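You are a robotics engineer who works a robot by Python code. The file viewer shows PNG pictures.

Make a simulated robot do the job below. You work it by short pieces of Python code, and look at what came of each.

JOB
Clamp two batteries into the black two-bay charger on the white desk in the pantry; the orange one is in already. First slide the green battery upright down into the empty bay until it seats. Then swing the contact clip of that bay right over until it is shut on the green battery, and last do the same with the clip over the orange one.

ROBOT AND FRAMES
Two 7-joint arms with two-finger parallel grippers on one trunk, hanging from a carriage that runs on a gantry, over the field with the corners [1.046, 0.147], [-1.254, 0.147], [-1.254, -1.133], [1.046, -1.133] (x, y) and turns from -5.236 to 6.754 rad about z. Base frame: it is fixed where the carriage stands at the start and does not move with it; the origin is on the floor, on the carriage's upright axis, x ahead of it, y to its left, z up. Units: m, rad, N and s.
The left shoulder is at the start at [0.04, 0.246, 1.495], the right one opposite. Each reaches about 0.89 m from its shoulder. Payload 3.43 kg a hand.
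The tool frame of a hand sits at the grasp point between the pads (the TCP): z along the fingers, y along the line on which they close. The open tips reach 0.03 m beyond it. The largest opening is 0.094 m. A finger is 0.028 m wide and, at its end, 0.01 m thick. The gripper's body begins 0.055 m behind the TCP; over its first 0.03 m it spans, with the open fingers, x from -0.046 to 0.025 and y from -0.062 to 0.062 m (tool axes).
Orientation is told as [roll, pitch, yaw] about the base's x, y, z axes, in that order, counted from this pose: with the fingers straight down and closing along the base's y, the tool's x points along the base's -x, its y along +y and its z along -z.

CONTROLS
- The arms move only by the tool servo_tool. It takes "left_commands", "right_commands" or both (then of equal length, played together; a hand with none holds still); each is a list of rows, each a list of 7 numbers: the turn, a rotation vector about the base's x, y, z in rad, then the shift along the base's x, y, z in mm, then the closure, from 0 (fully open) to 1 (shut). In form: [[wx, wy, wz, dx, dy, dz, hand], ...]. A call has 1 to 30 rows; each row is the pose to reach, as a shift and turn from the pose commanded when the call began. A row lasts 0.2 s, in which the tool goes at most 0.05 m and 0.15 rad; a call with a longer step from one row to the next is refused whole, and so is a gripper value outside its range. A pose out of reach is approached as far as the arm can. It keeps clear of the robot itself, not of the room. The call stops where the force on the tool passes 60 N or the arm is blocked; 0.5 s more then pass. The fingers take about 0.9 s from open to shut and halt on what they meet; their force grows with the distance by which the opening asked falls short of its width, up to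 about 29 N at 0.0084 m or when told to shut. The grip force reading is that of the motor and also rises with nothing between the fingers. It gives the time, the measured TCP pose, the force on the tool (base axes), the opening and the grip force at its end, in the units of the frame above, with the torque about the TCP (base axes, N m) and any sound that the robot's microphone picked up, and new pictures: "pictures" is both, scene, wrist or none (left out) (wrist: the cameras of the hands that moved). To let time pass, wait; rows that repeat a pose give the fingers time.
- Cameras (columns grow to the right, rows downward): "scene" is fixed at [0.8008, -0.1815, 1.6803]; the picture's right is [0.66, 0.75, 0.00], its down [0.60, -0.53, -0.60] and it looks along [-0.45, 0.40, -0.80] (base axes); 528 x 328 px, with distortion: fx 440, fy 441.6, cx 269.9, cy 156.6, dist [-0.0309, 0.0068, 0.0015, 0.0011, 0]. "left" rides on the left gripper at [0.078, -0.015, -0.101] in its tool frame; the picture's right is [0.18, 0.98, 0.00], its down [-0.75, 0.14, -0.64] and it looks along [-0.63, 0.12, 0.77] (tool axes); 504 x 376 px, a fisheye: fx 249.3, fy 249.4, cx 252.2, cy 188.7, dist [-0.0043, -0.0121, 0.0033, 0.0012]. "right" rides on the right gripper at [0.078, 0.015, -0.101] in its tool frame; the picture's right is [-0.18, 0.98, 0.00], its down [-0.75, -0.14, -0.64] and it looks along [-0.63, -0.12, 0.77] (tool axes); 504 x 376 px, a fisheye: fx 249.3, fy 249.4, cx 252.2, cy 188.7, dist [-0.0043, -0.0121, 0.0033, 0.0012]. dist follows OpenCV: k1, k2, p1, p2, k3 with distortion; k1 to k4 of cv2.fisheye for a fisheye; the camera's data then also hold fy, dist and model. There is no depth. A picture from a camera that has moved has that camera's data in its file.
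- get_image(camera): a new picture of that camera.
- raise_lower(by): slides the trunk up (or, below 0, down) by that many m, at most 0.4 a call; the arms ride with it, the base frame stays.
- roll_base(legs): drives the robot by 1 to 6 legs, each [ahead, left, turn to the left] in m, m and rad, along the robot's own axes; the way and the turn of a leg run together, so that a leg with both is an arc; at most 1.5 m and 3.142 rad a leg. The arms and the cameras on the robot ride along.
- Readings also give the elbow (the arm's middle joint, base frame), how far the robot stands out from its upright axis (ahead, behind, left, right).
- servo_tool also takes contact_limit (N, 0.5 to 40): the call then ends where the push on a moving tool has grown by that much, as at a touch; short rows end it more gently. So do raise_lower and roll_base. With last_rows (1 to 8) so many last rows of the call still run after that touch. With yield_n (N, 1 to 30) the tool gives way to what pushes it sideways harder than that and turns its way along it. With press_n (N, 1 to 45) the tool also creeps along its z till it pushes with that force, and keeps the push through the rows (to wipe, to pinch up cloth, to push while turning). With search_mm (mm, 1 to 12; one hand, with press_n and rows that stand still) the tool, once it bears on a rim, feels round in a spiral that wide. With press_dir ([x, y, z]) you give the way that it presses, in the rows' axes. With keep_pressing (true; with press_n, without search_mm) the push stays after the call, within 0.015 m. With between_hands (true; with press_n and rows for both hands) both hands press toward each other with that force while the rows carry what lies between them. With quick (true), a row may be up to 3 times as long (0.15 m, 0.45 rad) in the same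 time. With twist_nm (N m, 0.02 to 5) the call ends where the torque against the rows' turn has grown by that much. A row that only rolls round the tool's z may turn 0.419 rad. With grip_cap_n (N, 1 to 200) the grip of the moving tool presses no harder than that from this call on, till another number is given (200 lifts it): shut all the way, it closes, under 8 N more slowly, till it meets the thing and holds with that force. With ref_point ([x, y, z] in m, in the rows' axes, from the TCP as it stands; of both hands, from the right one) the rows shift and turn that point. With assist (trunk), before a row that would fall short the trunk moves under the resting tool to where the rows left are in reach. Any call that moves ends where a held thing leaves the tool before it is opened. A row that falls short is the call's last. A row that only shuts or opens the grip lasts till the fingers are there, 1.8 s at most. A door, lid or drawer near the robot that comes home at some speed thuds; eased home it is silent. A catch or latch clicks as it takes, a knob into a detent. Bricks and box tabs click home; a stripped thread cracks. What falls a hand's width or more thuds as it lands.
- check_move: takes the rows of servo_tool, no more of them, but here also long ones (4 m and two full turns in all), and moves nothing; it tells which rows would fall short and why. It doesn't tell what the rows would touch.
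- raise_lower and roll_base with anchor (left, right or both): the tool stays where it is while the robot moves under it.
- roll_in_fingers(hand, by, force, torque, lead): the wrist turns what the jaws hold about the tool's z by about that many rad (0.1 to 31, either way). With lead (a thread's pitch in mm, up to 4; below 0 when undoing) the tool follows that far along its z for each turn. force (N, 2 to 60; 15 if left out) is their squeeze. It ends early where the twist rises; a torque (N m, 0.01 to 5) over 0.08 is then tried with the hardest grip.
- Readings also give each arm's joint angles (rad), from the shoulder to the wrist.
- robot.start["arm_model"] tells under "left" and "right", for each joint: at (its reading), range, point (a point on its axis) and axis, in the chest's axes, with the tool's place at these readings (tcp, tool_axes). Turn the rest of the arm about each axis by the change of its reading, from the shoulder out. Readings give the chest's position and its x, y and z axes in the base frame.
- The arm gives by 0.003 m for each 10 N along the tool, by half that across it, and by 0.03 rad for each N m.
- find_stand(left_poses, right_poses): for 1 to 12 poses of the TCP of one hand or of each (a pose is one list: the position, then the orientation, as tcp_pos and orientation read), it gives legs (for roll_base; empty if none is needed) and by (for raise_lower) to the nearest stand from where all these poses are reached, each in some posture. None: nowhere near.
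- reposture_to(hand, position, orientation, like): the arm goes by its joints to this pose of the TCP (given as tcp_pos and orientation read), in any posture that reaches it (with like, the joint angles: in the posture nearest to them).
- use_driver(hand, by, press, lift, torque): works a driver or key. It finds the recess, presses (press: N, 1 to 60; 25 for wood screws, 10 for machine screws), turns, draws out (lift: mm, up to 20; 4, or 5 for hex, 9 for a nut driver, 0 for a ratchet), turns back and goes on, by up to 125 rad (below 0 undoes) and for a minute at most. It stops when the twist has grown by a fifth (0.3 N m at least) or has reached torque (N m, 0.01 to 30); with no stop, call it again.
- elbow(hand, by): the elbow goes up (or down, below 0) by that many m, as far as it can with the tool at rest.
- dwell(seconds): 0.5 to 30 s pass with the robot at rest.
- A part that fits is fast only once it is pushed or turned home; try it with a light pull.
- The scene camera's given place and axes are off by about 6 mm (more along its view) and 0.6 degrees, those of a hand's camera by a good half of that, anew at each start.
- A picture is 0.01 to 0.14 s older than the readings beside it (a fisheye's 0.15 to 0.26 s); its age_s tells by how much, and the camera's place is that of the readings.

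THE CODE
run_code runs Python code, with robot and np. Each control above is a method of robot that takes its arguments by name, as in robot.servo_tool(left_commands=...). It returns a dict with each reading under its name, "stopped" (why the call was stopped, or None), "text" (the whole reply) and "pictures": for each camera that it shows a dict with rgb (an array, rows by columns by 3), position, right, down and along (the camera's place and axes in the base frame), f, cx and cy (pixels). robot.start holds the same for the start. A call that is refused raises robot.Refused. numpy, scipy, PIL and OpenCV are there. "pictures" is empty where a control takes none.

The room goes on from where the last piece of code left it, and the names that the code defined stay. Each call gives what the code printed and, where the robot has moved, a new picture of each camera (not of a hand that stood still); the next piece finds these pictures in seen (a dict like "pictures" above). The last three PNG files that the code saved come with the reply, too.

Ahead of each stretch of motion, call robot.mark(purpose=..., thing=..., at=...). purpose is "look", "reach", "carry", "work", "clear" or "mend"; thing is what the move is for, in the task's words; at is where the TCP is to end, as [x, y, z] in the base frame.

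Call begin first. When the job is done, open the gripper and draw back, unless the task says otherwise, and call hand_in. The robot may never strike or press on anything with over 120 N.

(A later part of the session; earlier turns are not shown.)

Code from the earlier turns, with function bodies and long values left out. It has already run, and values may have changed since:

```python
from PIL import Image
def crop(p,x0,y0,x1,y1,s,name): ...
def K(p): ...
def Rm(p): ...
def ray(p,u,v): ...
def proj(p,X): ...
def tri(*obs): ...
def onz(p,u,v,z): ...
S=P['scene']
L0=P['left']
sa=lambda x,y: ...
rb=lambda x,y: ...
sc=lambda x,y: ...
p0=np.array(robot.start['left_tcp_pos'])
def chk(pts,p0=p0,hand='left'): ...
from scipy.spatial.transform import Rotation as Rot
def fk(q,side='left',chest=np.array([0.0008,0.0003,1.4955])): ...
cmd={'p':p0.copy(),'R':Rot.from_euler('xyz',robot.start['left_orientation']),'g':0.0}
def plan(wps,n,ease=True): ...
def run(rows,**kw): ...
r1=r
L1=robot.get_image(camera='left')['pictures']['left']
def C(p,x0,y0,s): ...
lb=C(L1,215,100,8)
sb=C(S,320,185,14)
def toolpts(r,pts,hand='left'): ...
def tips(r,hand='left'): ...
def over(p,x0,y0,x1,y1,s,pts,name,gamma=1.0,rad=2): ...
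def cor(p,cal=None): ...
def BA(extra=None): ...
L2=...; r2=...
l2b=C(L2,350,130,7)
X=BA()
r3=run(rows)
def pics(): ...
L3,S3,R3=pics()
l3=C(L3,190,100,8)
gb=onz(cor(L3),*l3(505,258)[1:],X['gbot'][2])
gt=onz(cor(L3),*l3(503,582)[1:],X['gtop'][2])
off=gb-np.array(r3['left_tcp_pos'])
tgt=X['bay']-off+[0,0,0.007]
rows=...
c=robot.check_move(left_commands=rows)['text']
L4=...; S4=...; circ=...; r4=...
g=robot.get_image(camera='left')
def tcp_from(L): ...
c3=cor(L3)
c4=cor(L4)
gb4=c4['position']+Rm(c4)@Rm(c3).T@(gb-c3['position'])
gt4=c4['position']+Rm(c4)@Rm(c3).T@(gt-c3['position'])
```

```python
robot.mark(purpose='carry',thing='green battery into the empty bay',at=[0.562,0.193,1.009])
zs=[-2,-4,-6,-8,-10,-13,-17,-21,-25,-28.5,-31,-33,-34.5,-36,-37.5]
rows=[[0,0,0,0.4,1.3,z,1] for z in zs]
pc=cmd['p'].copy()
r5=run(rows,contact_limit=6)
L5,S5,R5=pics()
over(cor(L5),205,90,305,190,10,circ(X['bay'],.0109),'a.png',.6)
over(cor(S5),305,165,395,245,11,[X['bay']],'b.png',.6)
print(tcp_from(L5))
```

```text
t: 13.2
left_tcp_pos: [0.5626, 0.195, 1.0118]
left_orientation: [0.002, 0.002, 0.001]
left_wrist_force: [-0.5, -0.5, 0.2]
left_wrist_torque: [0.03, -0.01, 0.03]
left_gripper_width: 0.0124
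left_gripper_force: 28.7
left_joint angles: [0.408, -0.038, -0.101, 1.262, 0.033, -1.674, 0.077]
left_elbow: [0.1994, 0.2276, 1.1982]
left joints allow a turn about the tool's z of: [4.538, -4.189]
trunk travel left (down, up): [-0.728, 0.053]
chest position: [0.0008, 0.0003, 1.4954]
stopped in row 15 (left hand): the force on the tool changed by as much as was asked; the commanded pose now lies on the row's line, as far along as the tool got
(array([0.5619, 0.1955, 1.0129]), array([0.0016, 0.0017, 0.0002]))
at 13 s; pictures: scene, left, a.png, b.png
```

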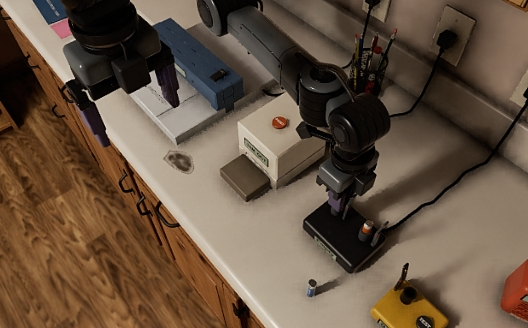

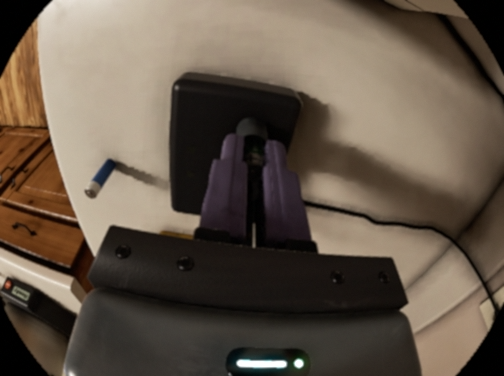

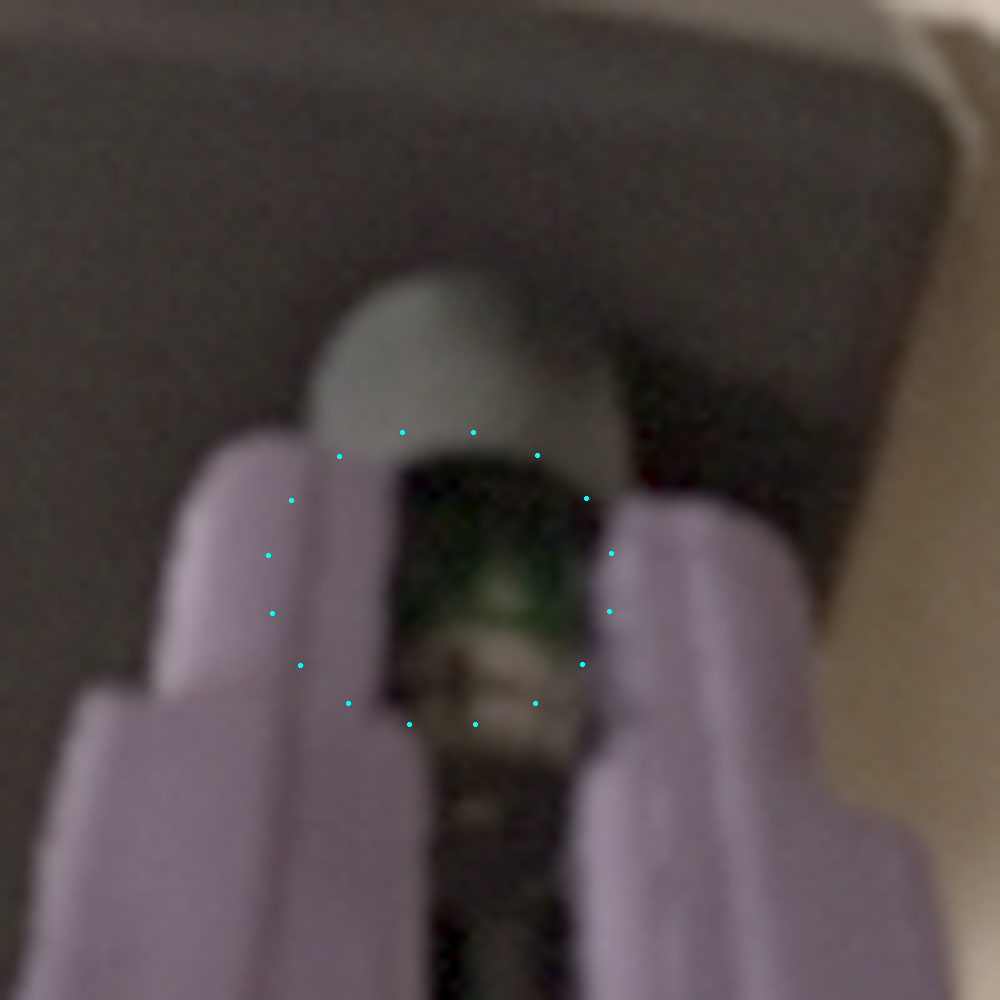

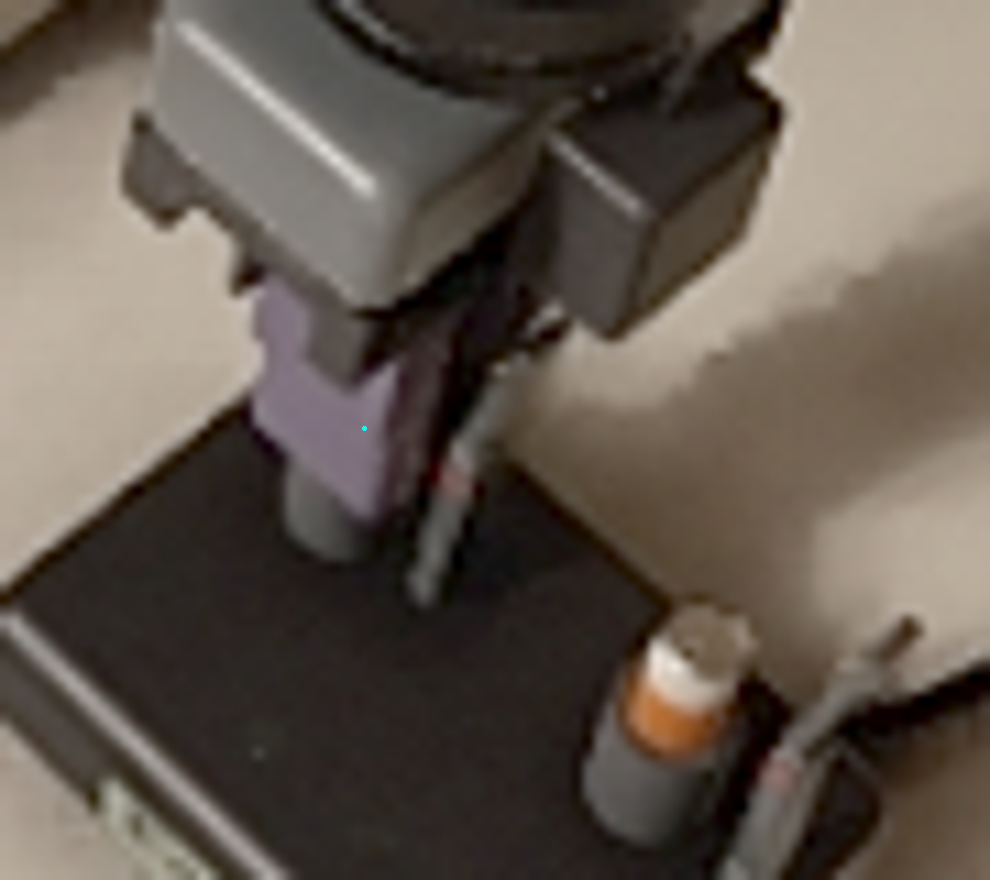

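```python
cmd['p']=np.array([pc[0]+.0004,pc[1]+.0013,1.011]);cmd['R']=Rot.identity()
print('hinge1',tri((cor(S),*sb(385,285)[1:]),(cor(L1),*lb(238,541)[1:]),(cor(L2),*l2b(668,688)[1:])))
print('hinge2',tri((cor(S),*sb(810,668)[1:]),(cor(L1),*lb(155,858)[1:]),(cor(L2),*l2b(380,1000)[1:])))
PIT=-0.22
cvec=Rot.from_euler('y',PIT).as_matrix()@np.diag([-1,1,-1.])@np.array([.014,0,.03]);print(cvec)
Y1=0.1933;ori=[0,PIT,0]
T=lambda x,z,y=Y1:np.array([x,y,z])-cvec
cmd['g']=0.74
rows=[[0,0,0,0,0,0,0.74]]+plan([([0.561,Y1,1.04],[0,-0.05,0],0.74),([0.563,Y1,1.074],[0,-0.18,0],0.8),(T(0.578,1.052),ori,1),(T(0.598,1.047),ori,1),(T(0.601,1.03),ori,1)],11)
c=robot.check_move(left_commands=rows)['text'];print(c);print(np.round(rows,2))
if 'every row' in c:
    robot.mark(purpose='reach',thing='contact clip of the green battery\'s bay',at=T(0.601,1.03).tolist())
    r6=run(rows)
    L6,S6,R6=pics()
    gseat=np.r_[X['bay'][:2],X['otop'][2]]
    over(cor(L6),195,60,315,200,7,np.r_[circ(gseat,.007),[X['tip1']]],'a.png',.6)
    over(cor(S6),305,165,395,245,11,[gseat],'b.png',.6)
    over(cor(R6),360,105,430,175,12,[gseat],'c.png',.6)
```

```text
hinge1 (array([0.5823, 0.1925, 0.9998]), [0.0006, 0.0005, 0.0007])
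hinge2 (array([0.6528, 0.1923, 0.9996]), [0.001, 0.0009, 0.0014])
[-0.00711568  0.         -0.03233214]
every row is in reach
[[ 0.000e+00  0.000e+00  0.000e+00  0.000e+00  0.000e+00  0.000e+00
   7.400e-01]
 [ 0.000e+00 -1.000e-02  0.000e+00 -4.200e-01 -1.000e-02  6.490e+00
   7.400e-01]
 [ 0.000e+00 -2.000e-02  0.000e+00 -9.000e-01 -2.000e-02  1.623e+01
   7.400e-01]
 [ 0.000e+00 -5.000e-02  0.000e+00 -1.170e+00 -3.000e-02  2.805e+01
   7.400e-01]
 [ 0.000e+00 -9.000e-02  0.000e+00 -9.800e-01 -3.000e-02  4.113e+01
   7.500e-01]
 [ 0.000e+00 -1.400e-01  0.000e+00 -2.400e-01 -3.000e-02  5.437e+01
   7.700e-01]
 [ 0.000e+00 -1.900e-01  0.000e+00  1.830e+00 -3.000e-02  6.486e+01
   8.200e-01]
 [ 0.000e+00 -2.200e-01  0.000e+00  1.784e+01 -3.000e-02  7.269e+01
   9.800e-01]
 [ 0.000e+00 -2.200e-01  0.000e+00  3.418e+01 -3.000e-02  7.195e+01
   1.000e+00]
 [ 0.000e+00 -2.200e-01  0.000e+00  4.344e+01 -3.000e-02  6.750e+01
   1.000e+00]
 [ 0.000e+00 -2.200e-01  0.000e+00  4.550e+01 -3.000e-02  5.897e+01
   1.000e+00]
 [ 0.000e+00 -2.200e-01  0.000e+00  4.595e+01 -3.000e-02  5.133e+01
   1.000e+00]]
t: 16.6
left_tcp_pos: [0.6102, 0.1947, 1.061]
left_orientation: [0.002, -0.222, 0.001]
left_wrist_force: [0.3, 0.0, 0.3]
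left_wrist_torque: [0.0, -0.01, -0.04]
left_gripper_width: 0.0
left_gripper_force: 22.8
left_joint angles: [0.435, -0.024, -0.119, 1.351, 0.037, -1.566, 0.086]
left_elbow: [0.2099, 0.2331, 1.1995]
left joints allow a turn about the tool's z of: [5.76, -3.316]
trunk travel left (down, up): [-0.728, 0.053]
chest position: [0.0008, 0.0003, 1.4955]
at 17 s; pictures: scene, left, a.png, b.png, c.png
```

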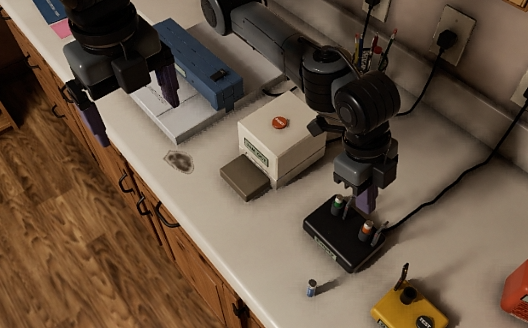

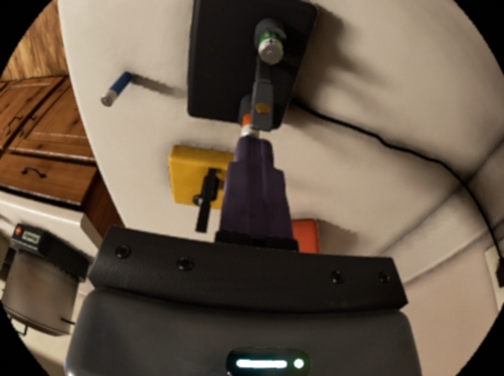

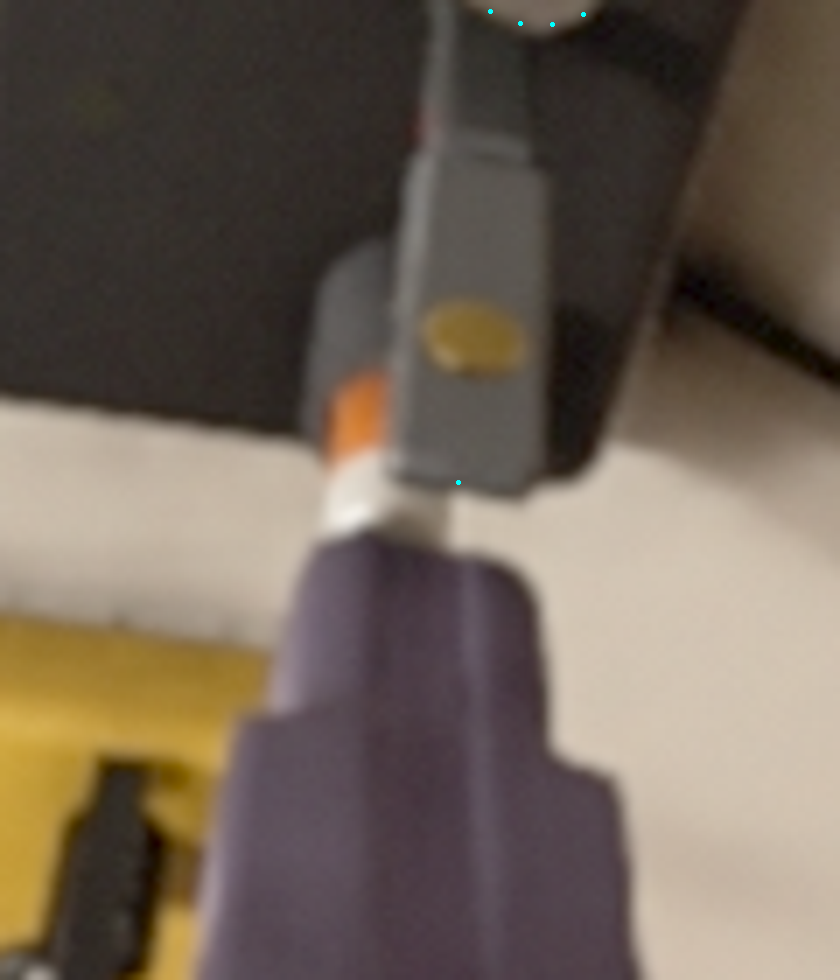

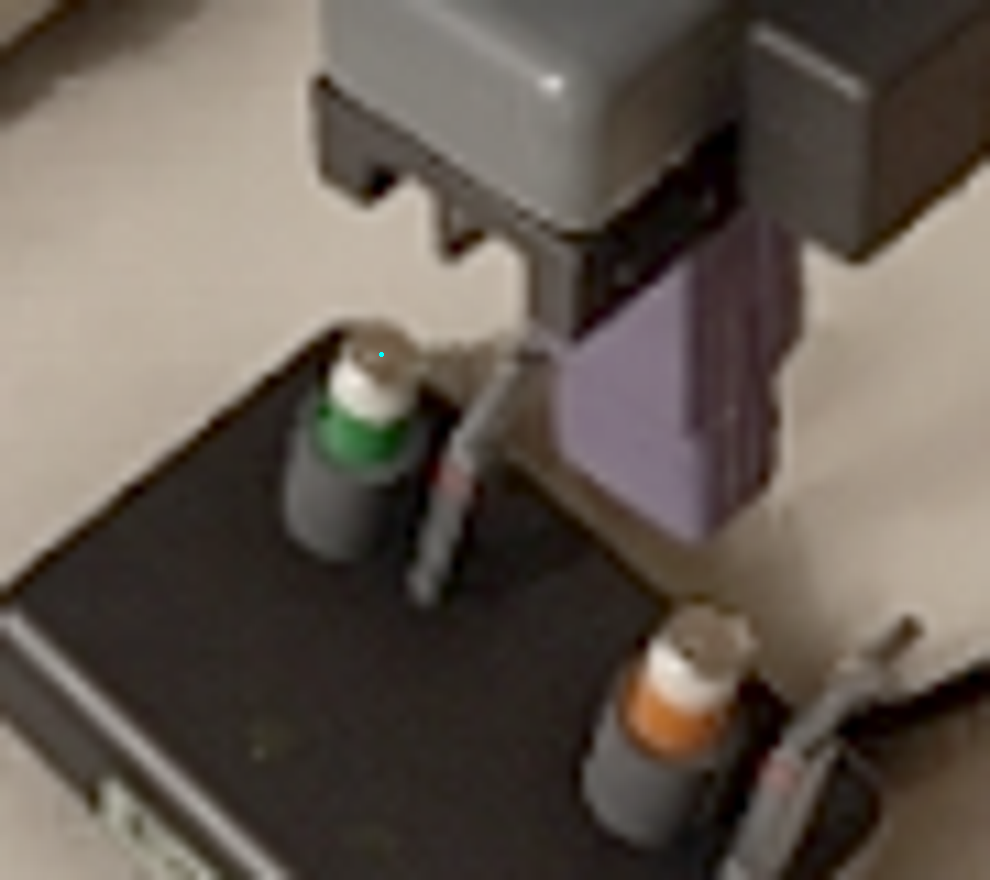

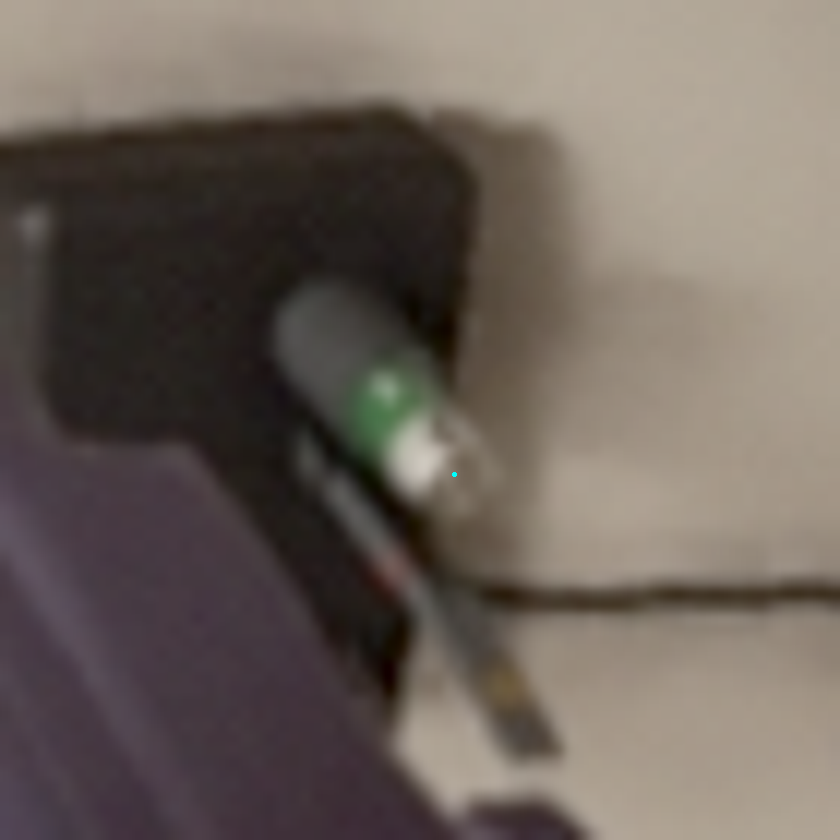

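```python
def arc(H,y,rho=0.028,ths=(100,90,80,70,60,50,40,30,21,14,9,5,2,-1,-4,-7,-10)):
    out=[]
    for t in np.radians(ths):
        x=H[0]-rho*np.cos(t)+.002*np.sin(t);z=H[1]+rho*np.sin(t)+.002*np.cos(t)
        out.append([0,0,0,*((T(x,z,y)-cmd['p'])*1000),1])
    return out
H1=(0.5835,1.0015)
rows=arc(H1,Y1);pc=cmd['p'].copy()
c=robot.check_move(left_commands=rows)['text'];print(c)
if 'every row' in c:
    robot.mark(purpose='work',thing='contact clip of the green battery\'s bay',at=T(0.5555,1.0035).tolist())
    r7=run(rows,contact_limit=8)
    L7,S7,R7=pics()
    over(cor(L7),195,70,315,190,8,[],'a.png',.6)
    over(cor(S7),305,165,395,245,11,[],'b.png',.6)
    over(cor(R7),360,105,430,175,12,[],'c.png',.6)
```

```text
every row is in reach
t: 20.8
left_tcp_pos: [0.5628, 0.1927, 1.0385]
left_orientation: [0.002, -0.222, 0.001]
left_wrist_force: [0.6, -0.4, 1.8]
left_wrist_torque: [-0.01, 0.01, 0.0]
left_gripper_width: 0.0
left_gripper_force: 23.0
left_joint angles: [0.283, -0.009, -0.136, 1.501, 0.042, -1.562, 0.096]
left_elbow: [0.1639, 0.2393, 1.1802]
left joints allow a turn about the tool's z of: [5.061, -2.967]
trunk travel left (down, up): [-0.728, 0.053]
chest position: [0.0009, 0.0002, 1.4954]
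heard: click
stopped in row 17 (left hand): the force on the tool changed by as much as was asked; the commanded pose now lies on the row's line, as far along as the tool got
at 21 s; pictures: scene, left, a.png, b.png, c.png
```

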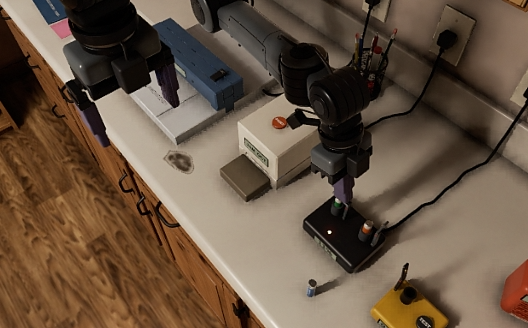

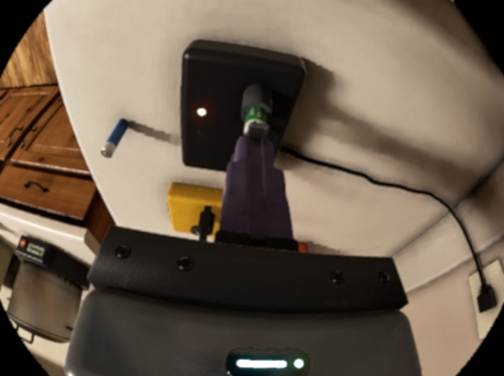

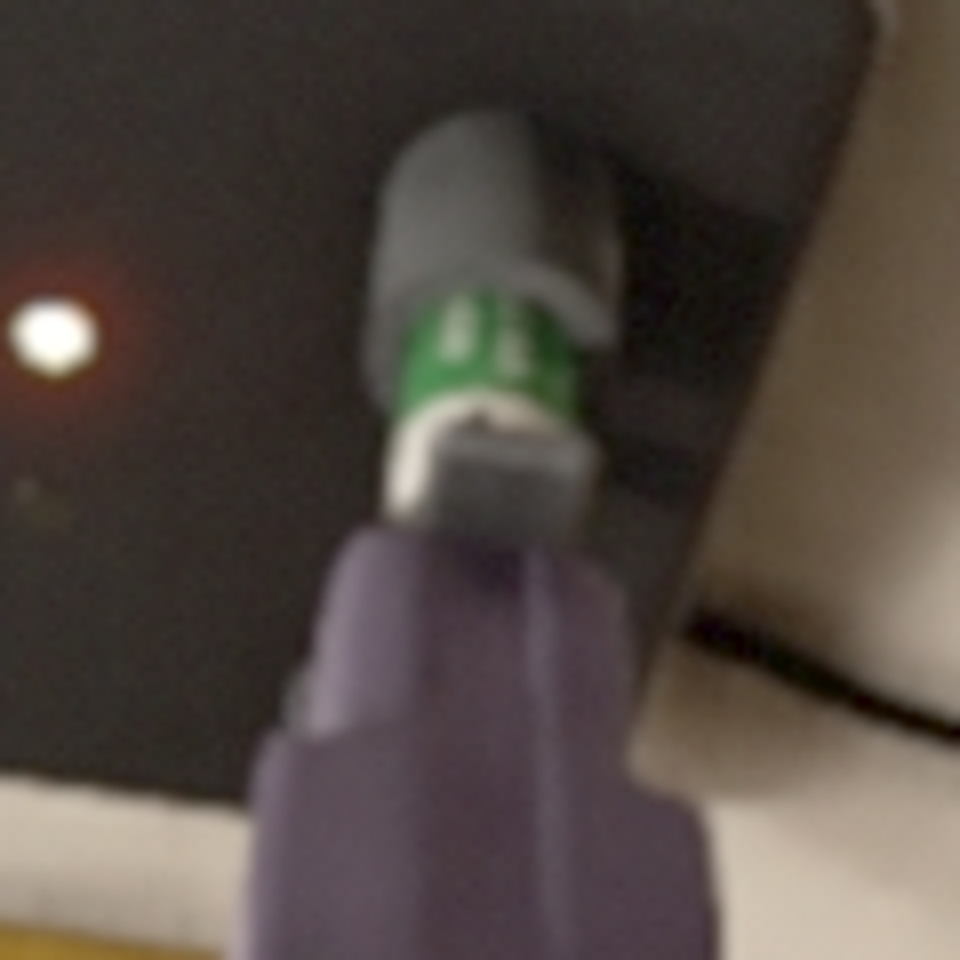

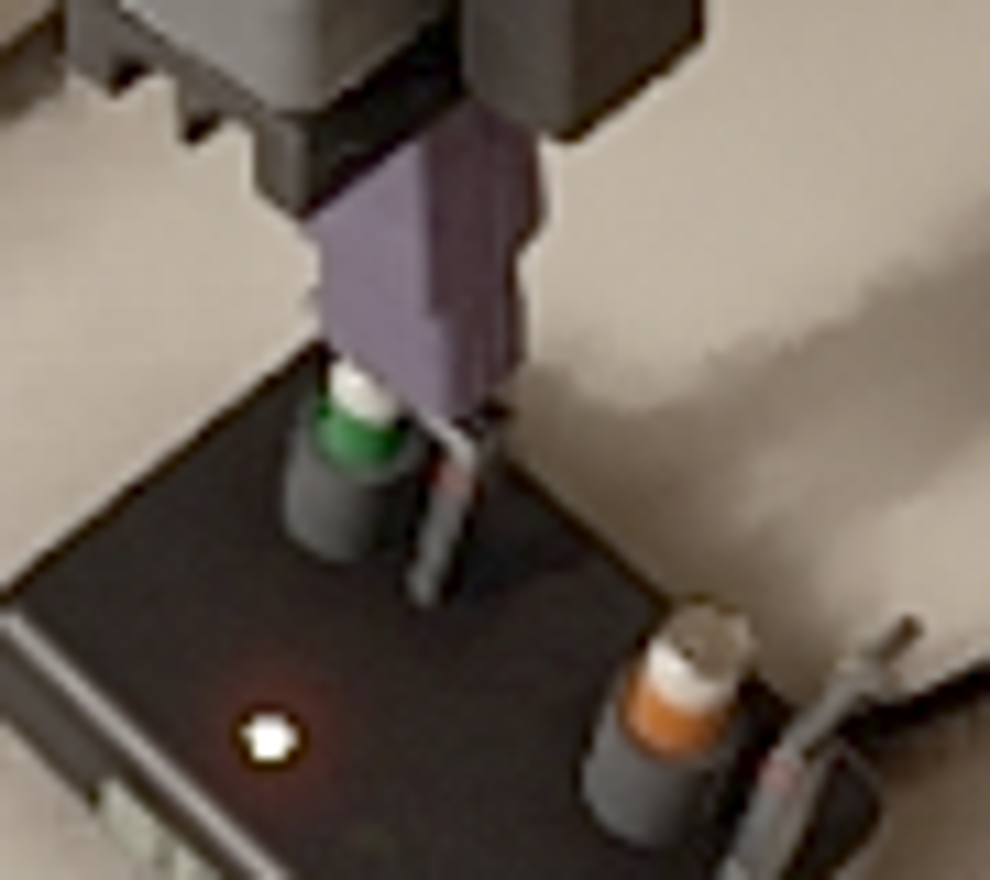

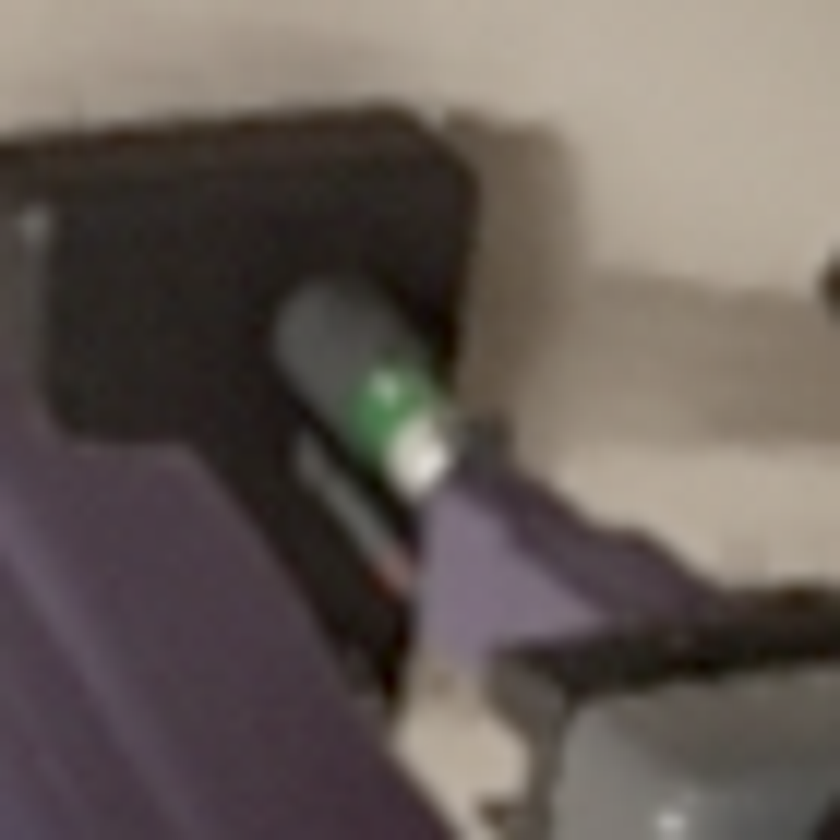

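```python
cmd['p']=np.array([0.5627,Y1,1.038]);cmd['R']=Rot.from_euler('y',PIT)
Y2=0.1936
rows=plan([(T(0.566,1.026,Y1),ori,1),(T(0.61,1.05,Y2),ori,1),(T(0.648,1.052,Y2),ori,1),(T(0.668,1.047,Y2),ori,1),(T(0.671,1.03,Y2),ori,1)],10)
c=robot.check_move(left_commands=rows)['text'];print(c)
if 'every row' in c:
    robot.mark(purpose='reach',thing='contact clip over the orange battery',at=T(0.671,1.03,Y2).tolist())
    r8=run(rows)
    L8,S8,R8=pics()
    over(cor(L8),195,0,335,180,6,[X['tip2']],'a.png',.6)
    over(cor(S8),305,165,405,255,10,[],'b.png',.6)
    over(cor(R8),360,105,430,175,12,[],'c.png',.6)
```

```text
every row is in reach
t: 23.1
left_tcp_pos: [0.6771, 0.1927, 1.062]
left_orientation: [0.002, -0.222, 0.001]
left_wrist_force: [-0.6, -0.1, 0.3]
left_wrist_torque: [0.0, 0.01, 0.02]
left_gripper_width: 0.0
left_gripper_force: 23.1
left_joint angles: [0.674, -0.047, -0.091, 0.976, 0.026, -1.429, 0.077]
left_elbow: [0.2736, 0.2297, 1.2529]
left joints allow a turn about the tool's z of: [5.585, -5.411]
trunk travel left (down, up): [-0.728, 0.053]
chest position: [0.0008, 0.0003, 1.4955]
at 23 s; pictures: scene, left, a.png, b.png, c.png
```

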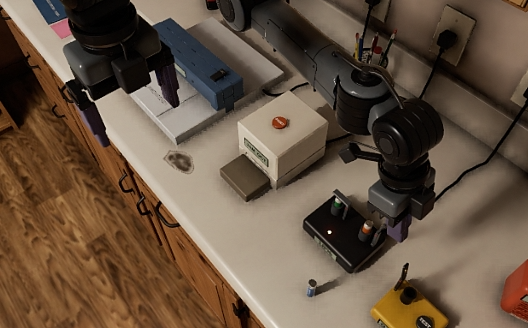

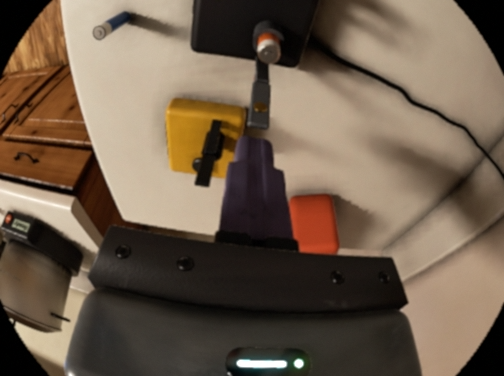

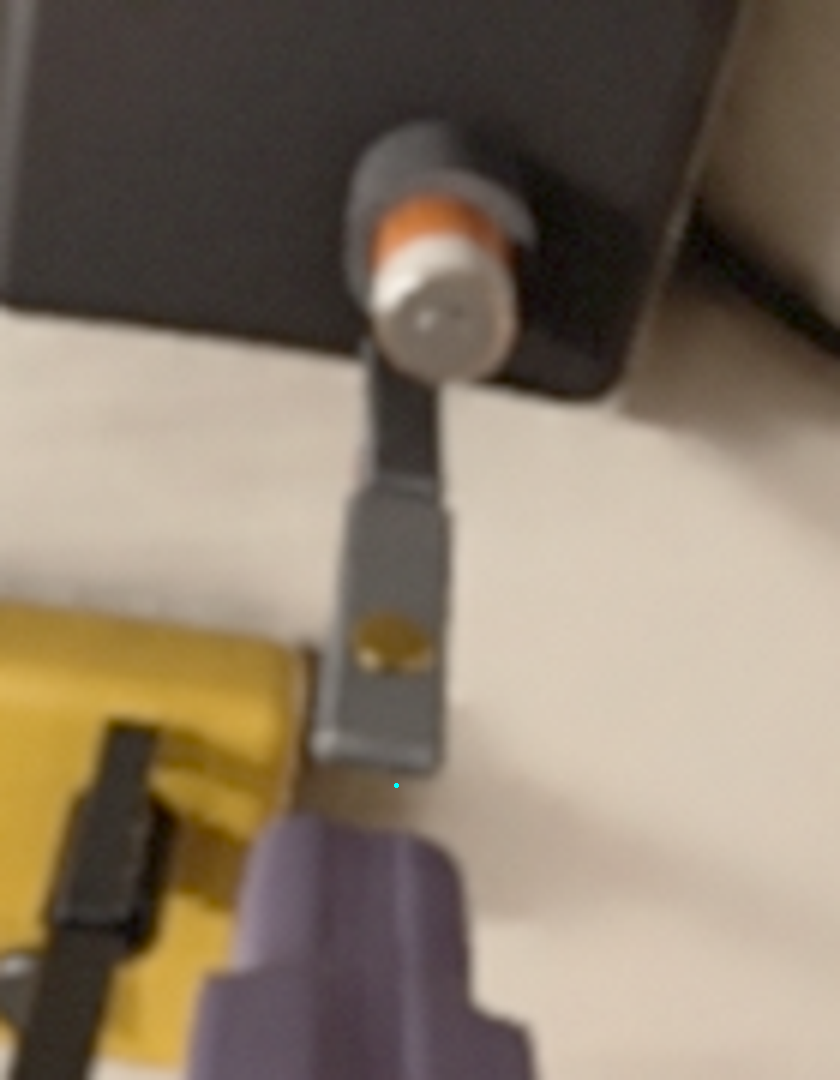

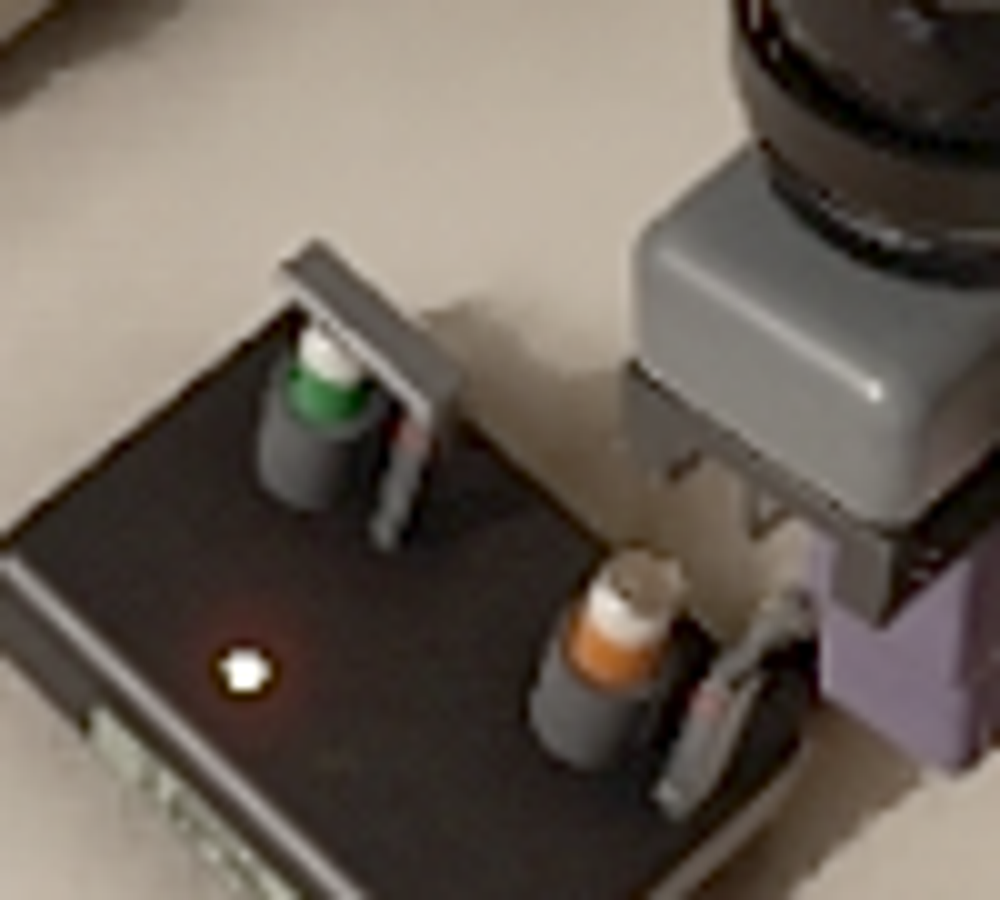

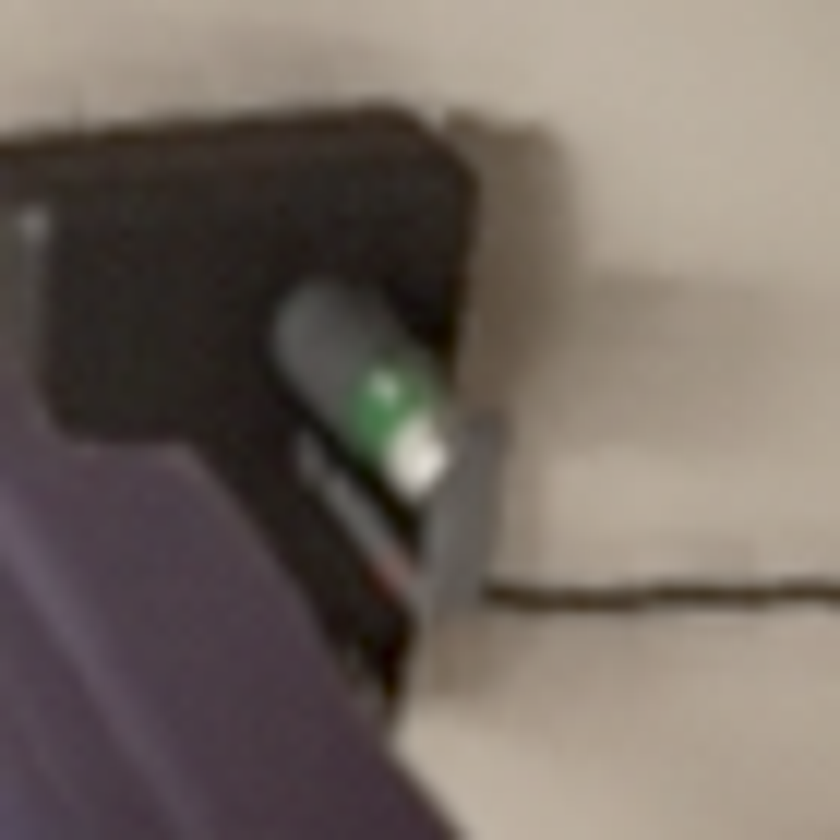

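```python
H2=(0.6533,1.0015)
rows=arc(H2,0.1932)
c=robot.check_move(left_commands=rows)['text'];print(c)
if 'every row' in c:
    robot.mark(purpose='work',thing='contact clip over the orange battery',at=T(0.6253,1.0045,0.1932).tolist())
    r9=run(rows,contact_limit=8)
    L9,S9,R9=pics()
    over(cor(L9),185,60,315,190,7,[],'a.png',.6)
    over(cor(S9),305,165,405,255,10,[],'b.png',.6)
```

```text
every row is in reach
t: 26.9
left_tcp_pos: [0.6335, 0.1918, 1.0379]
left_orientation: [0.004, -0.222, 0.001]
left_wrist_force: [-0.4, 0.8, 2.3]
left_wrist_torque: [0.01, -0.02, -0.04]
left_gripper_width: 0.0
left_gripper_force: 22.3
left_joint angles: [0.504, -0.035, -0.112, 1.178, 0.035, -1.464, 0.082]
left_elbow: [0.2309, 0.2289, 1.2129]
left joints allow a turn about the tool's z of: [5.585, -2.793]
trunk travel left (down, up): [-0.728, 0.053]
chest position: [0.0009, 0.0004, 1.4955]
heard: click
stopped in row 15 (left hand): the force on the tool changed by as much as was asked; the commanded pose now lies on the row's line, as far along as the tool got
at 27 s; pictures: scene, left, a.png, b.png
```

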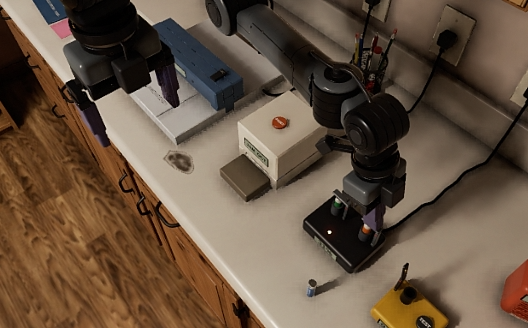

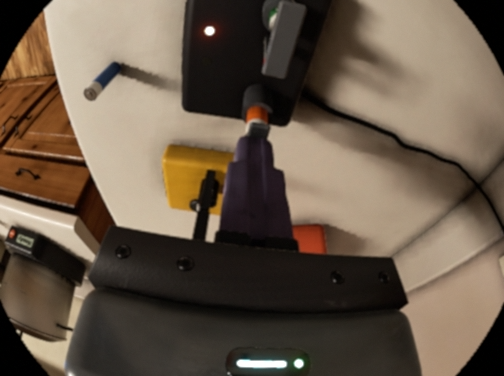

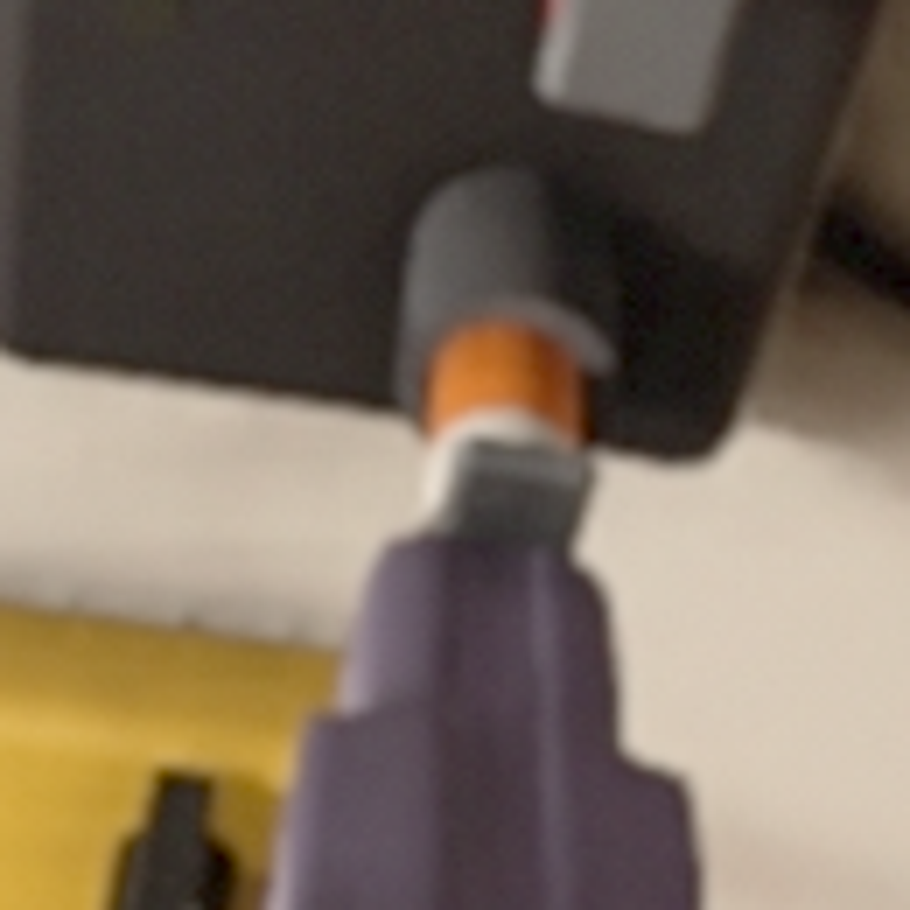

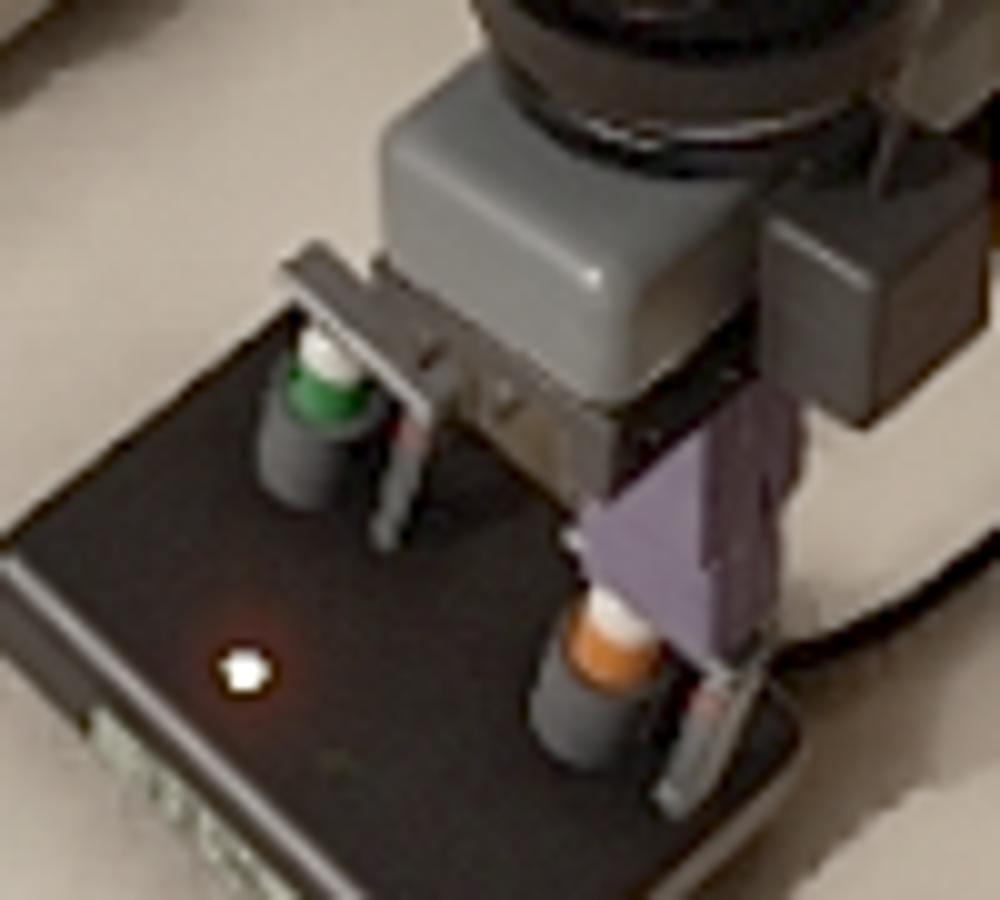

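```python
d=robot.dwell(seconds=1.0);print({k:d[k] for k in d if k.startswith('left_')})
L10,S10,R10=pics()
over(cor(L10),170,0,330,190,5,[],'a.png',.6)
ims=[Image.fromarray(p['rgb']).crop((300,185,400,280)).resize((700,665),Image.BICUBIC) for p in (S6,S10)]
o=Image.new('RGB',(1400,665));o.paste(ims[0],(0,0));o.paste(ims[1],(700,0));o.save('b.png')
ims=[Image.fromarray((255*(p['rgb']/255.)**.6).astype(np.uint8)).crop((230,78,285,150)).resize((660,864),Image.BICUBIC) for p in (L7,L10)]
o=Image.new('RGB',(1320,864));o.paste(ims[0],(0,0));o.paste(ims[1],(660,0));o.save('c.png')
```

```text
{'left_tcp_pos': [0.6335, 0.1917, 1.0379], 'left_orientation': [0.004, -0.222, 0.001], 'left_wrist_force': [-0.4, 1.8, 1.2], 'left_mean force': [0.19, 0.93, 1.27], 'left_wrist_torque': [0.01, 0.02, 0.04], 'left_gripper_width': 0.0, 'left_gripper_force': 23.1, 'left_joint angles': [0.504, -0.035, -0.112, 1.178, 0.035, -1.464, 0.082], 'left_elbow': [0.2309, 0.2289, 1.2129]}
at 28 s; pictures: scene, a.png, b.png, c.png
```

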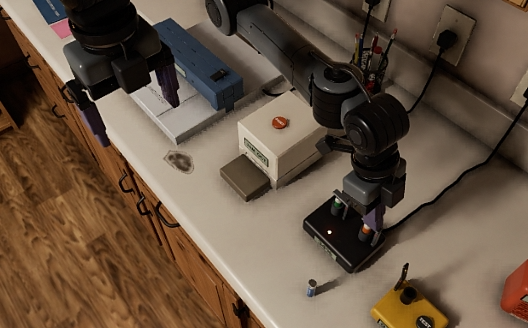

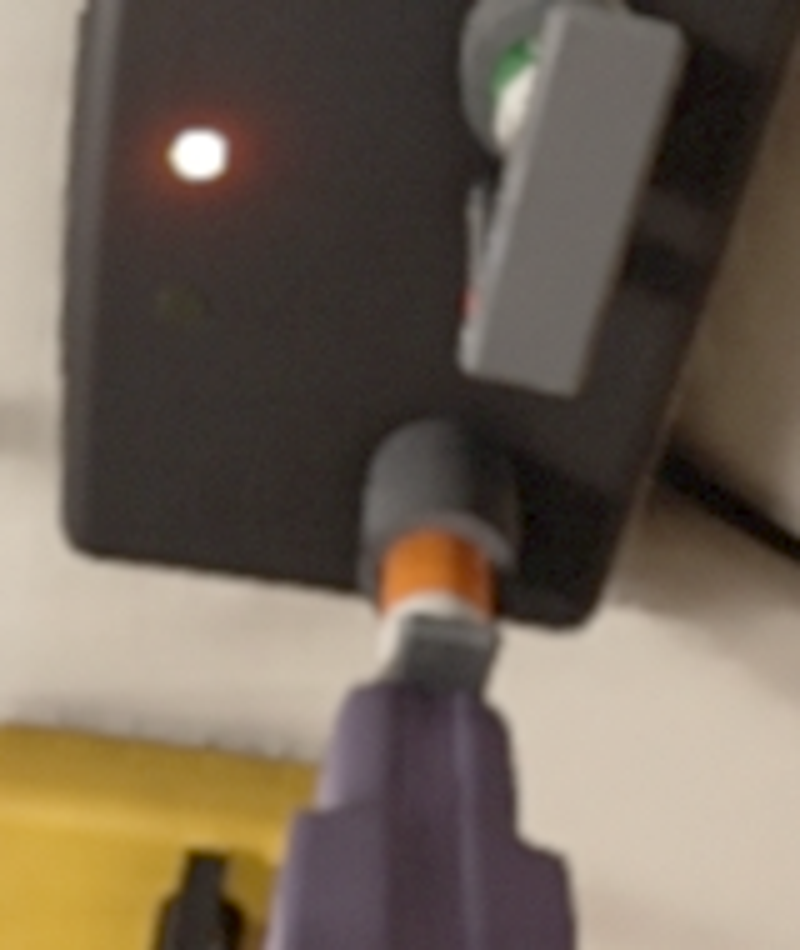

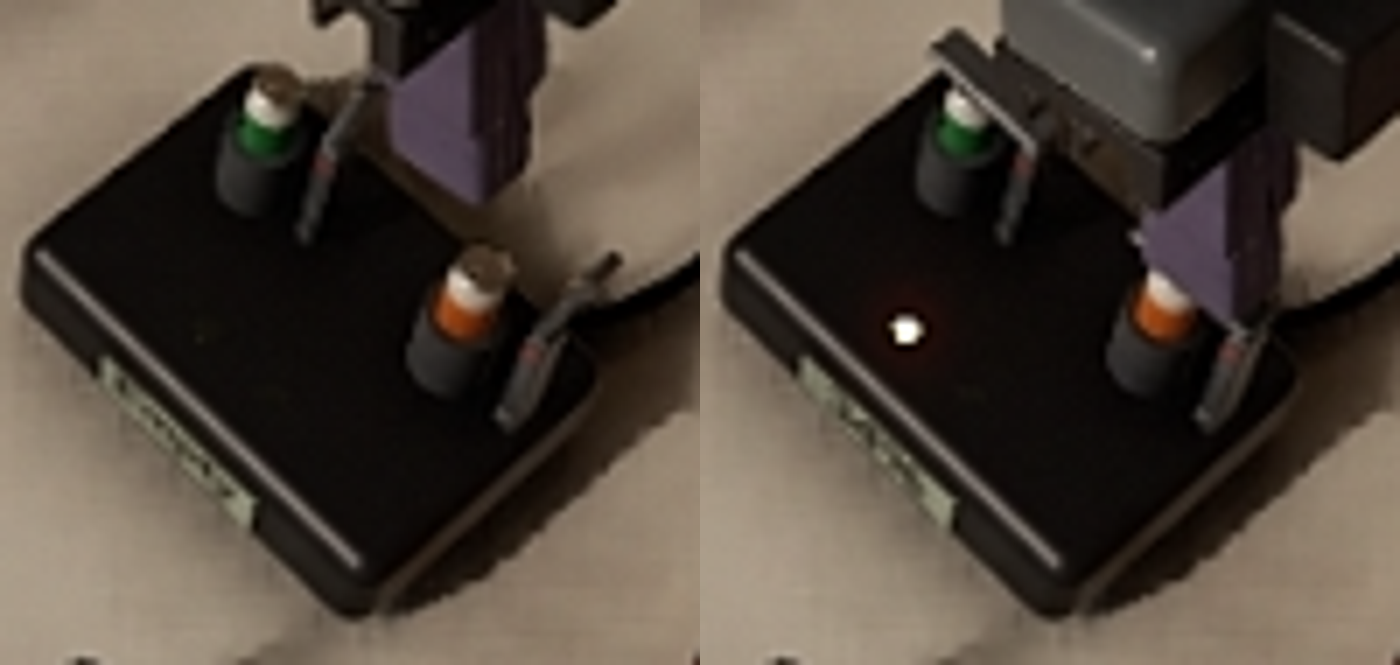

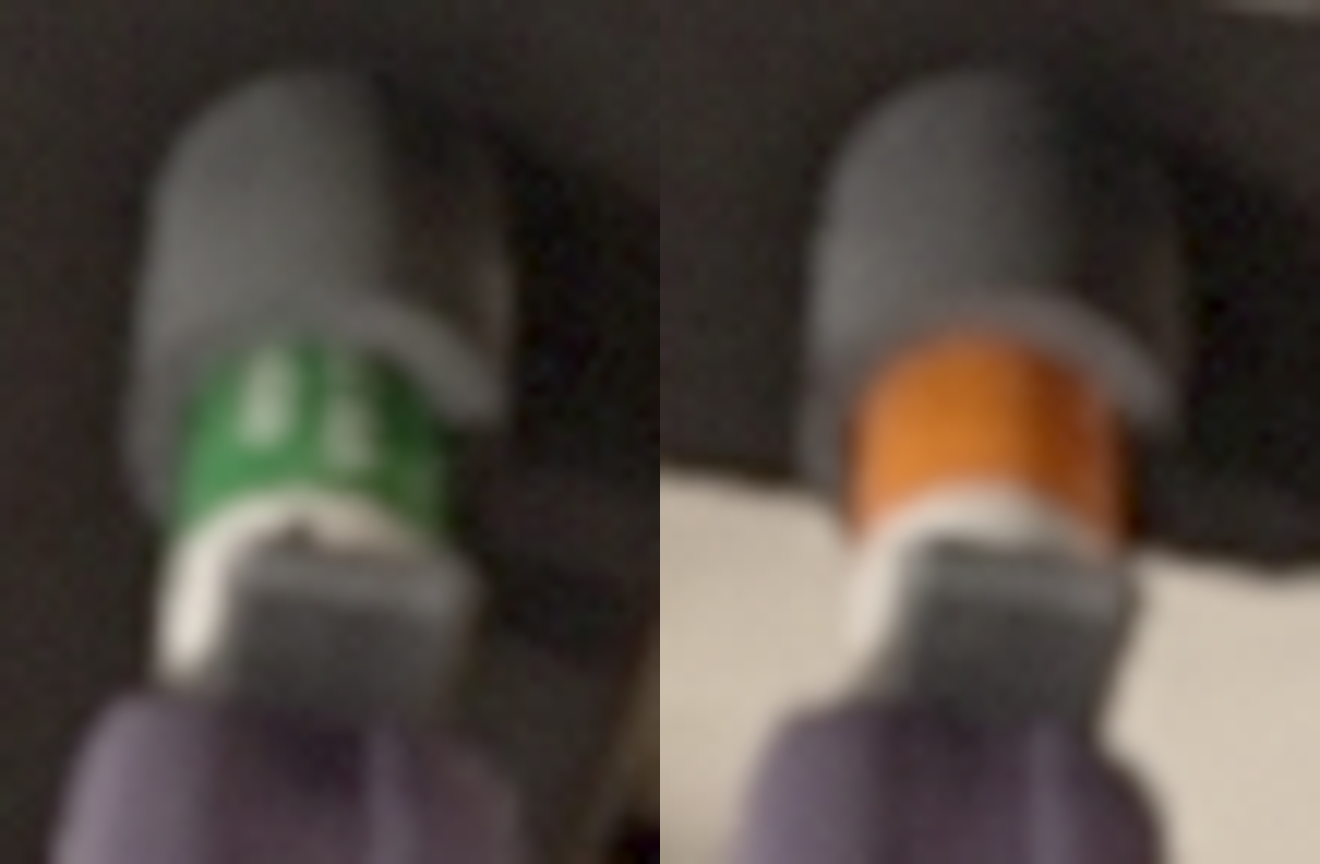

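```python
cmd['p']=np.array([0.6325,0.1932,1.038]);cmd['R']=Rot.from_euler('y',PIT)
rows=plan([([0.628,0.192,1.07],[0,-0.24,0],0.9),([0.585,0.165,1.105],[0,-0.3,0],0.4),([0.51,0.12,1.12],[0,-0.32,0],0.0)],9)
c=robot.check_move(left_commands=rows)['text'];print(c)
if 'every row' in c:
    robot.mark(purpose='clear',thing='black two-bay charger',at=[0.51,0.12,1.12])
    r11=run(rows)
    L11,S11,R11=pics()
    over(cor(L11),220,40,380,200,6,[],'a.png',.6)
    over(cor(S11),300,180,400,280,10,[],'b.png',.6)
    Image.fromarray(np.clip(np.abs(S11['rgb'].astype(int)-S['rgb'].astype(int))*3,0,255).astype(np.uint8)).resize((1056,656)).save('c.png')
```

```text
every row is in reach
t: 30.1
left_tcp_pos: [0.5096, 0.1207, 1.1183]
left_orientation: [0.002, -0.32, 0.002]
left_wrist_force: [0.3, 0.2, 1.3]
left_wrist_torque: [0.01, 0.02, -0.02]
left_gripper_width: 0.0918
left_gripper_force: 0.0
left_joint angles: [0.216, 0.068, -0.408, 1.847, 0.122, -1.728, 0.293]
left_elbow: [0.1434, 0.2558, 1.1707]
left joints allow a turn about the tool's z of: [2.793, -3.491]
trunk travel left (down, up): [-0.728, 0.053]
chest position: [0.0009, 0.0003, 1.4955]
at 30 s; pictures: scene, left, a.png, b.png, c.png
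```

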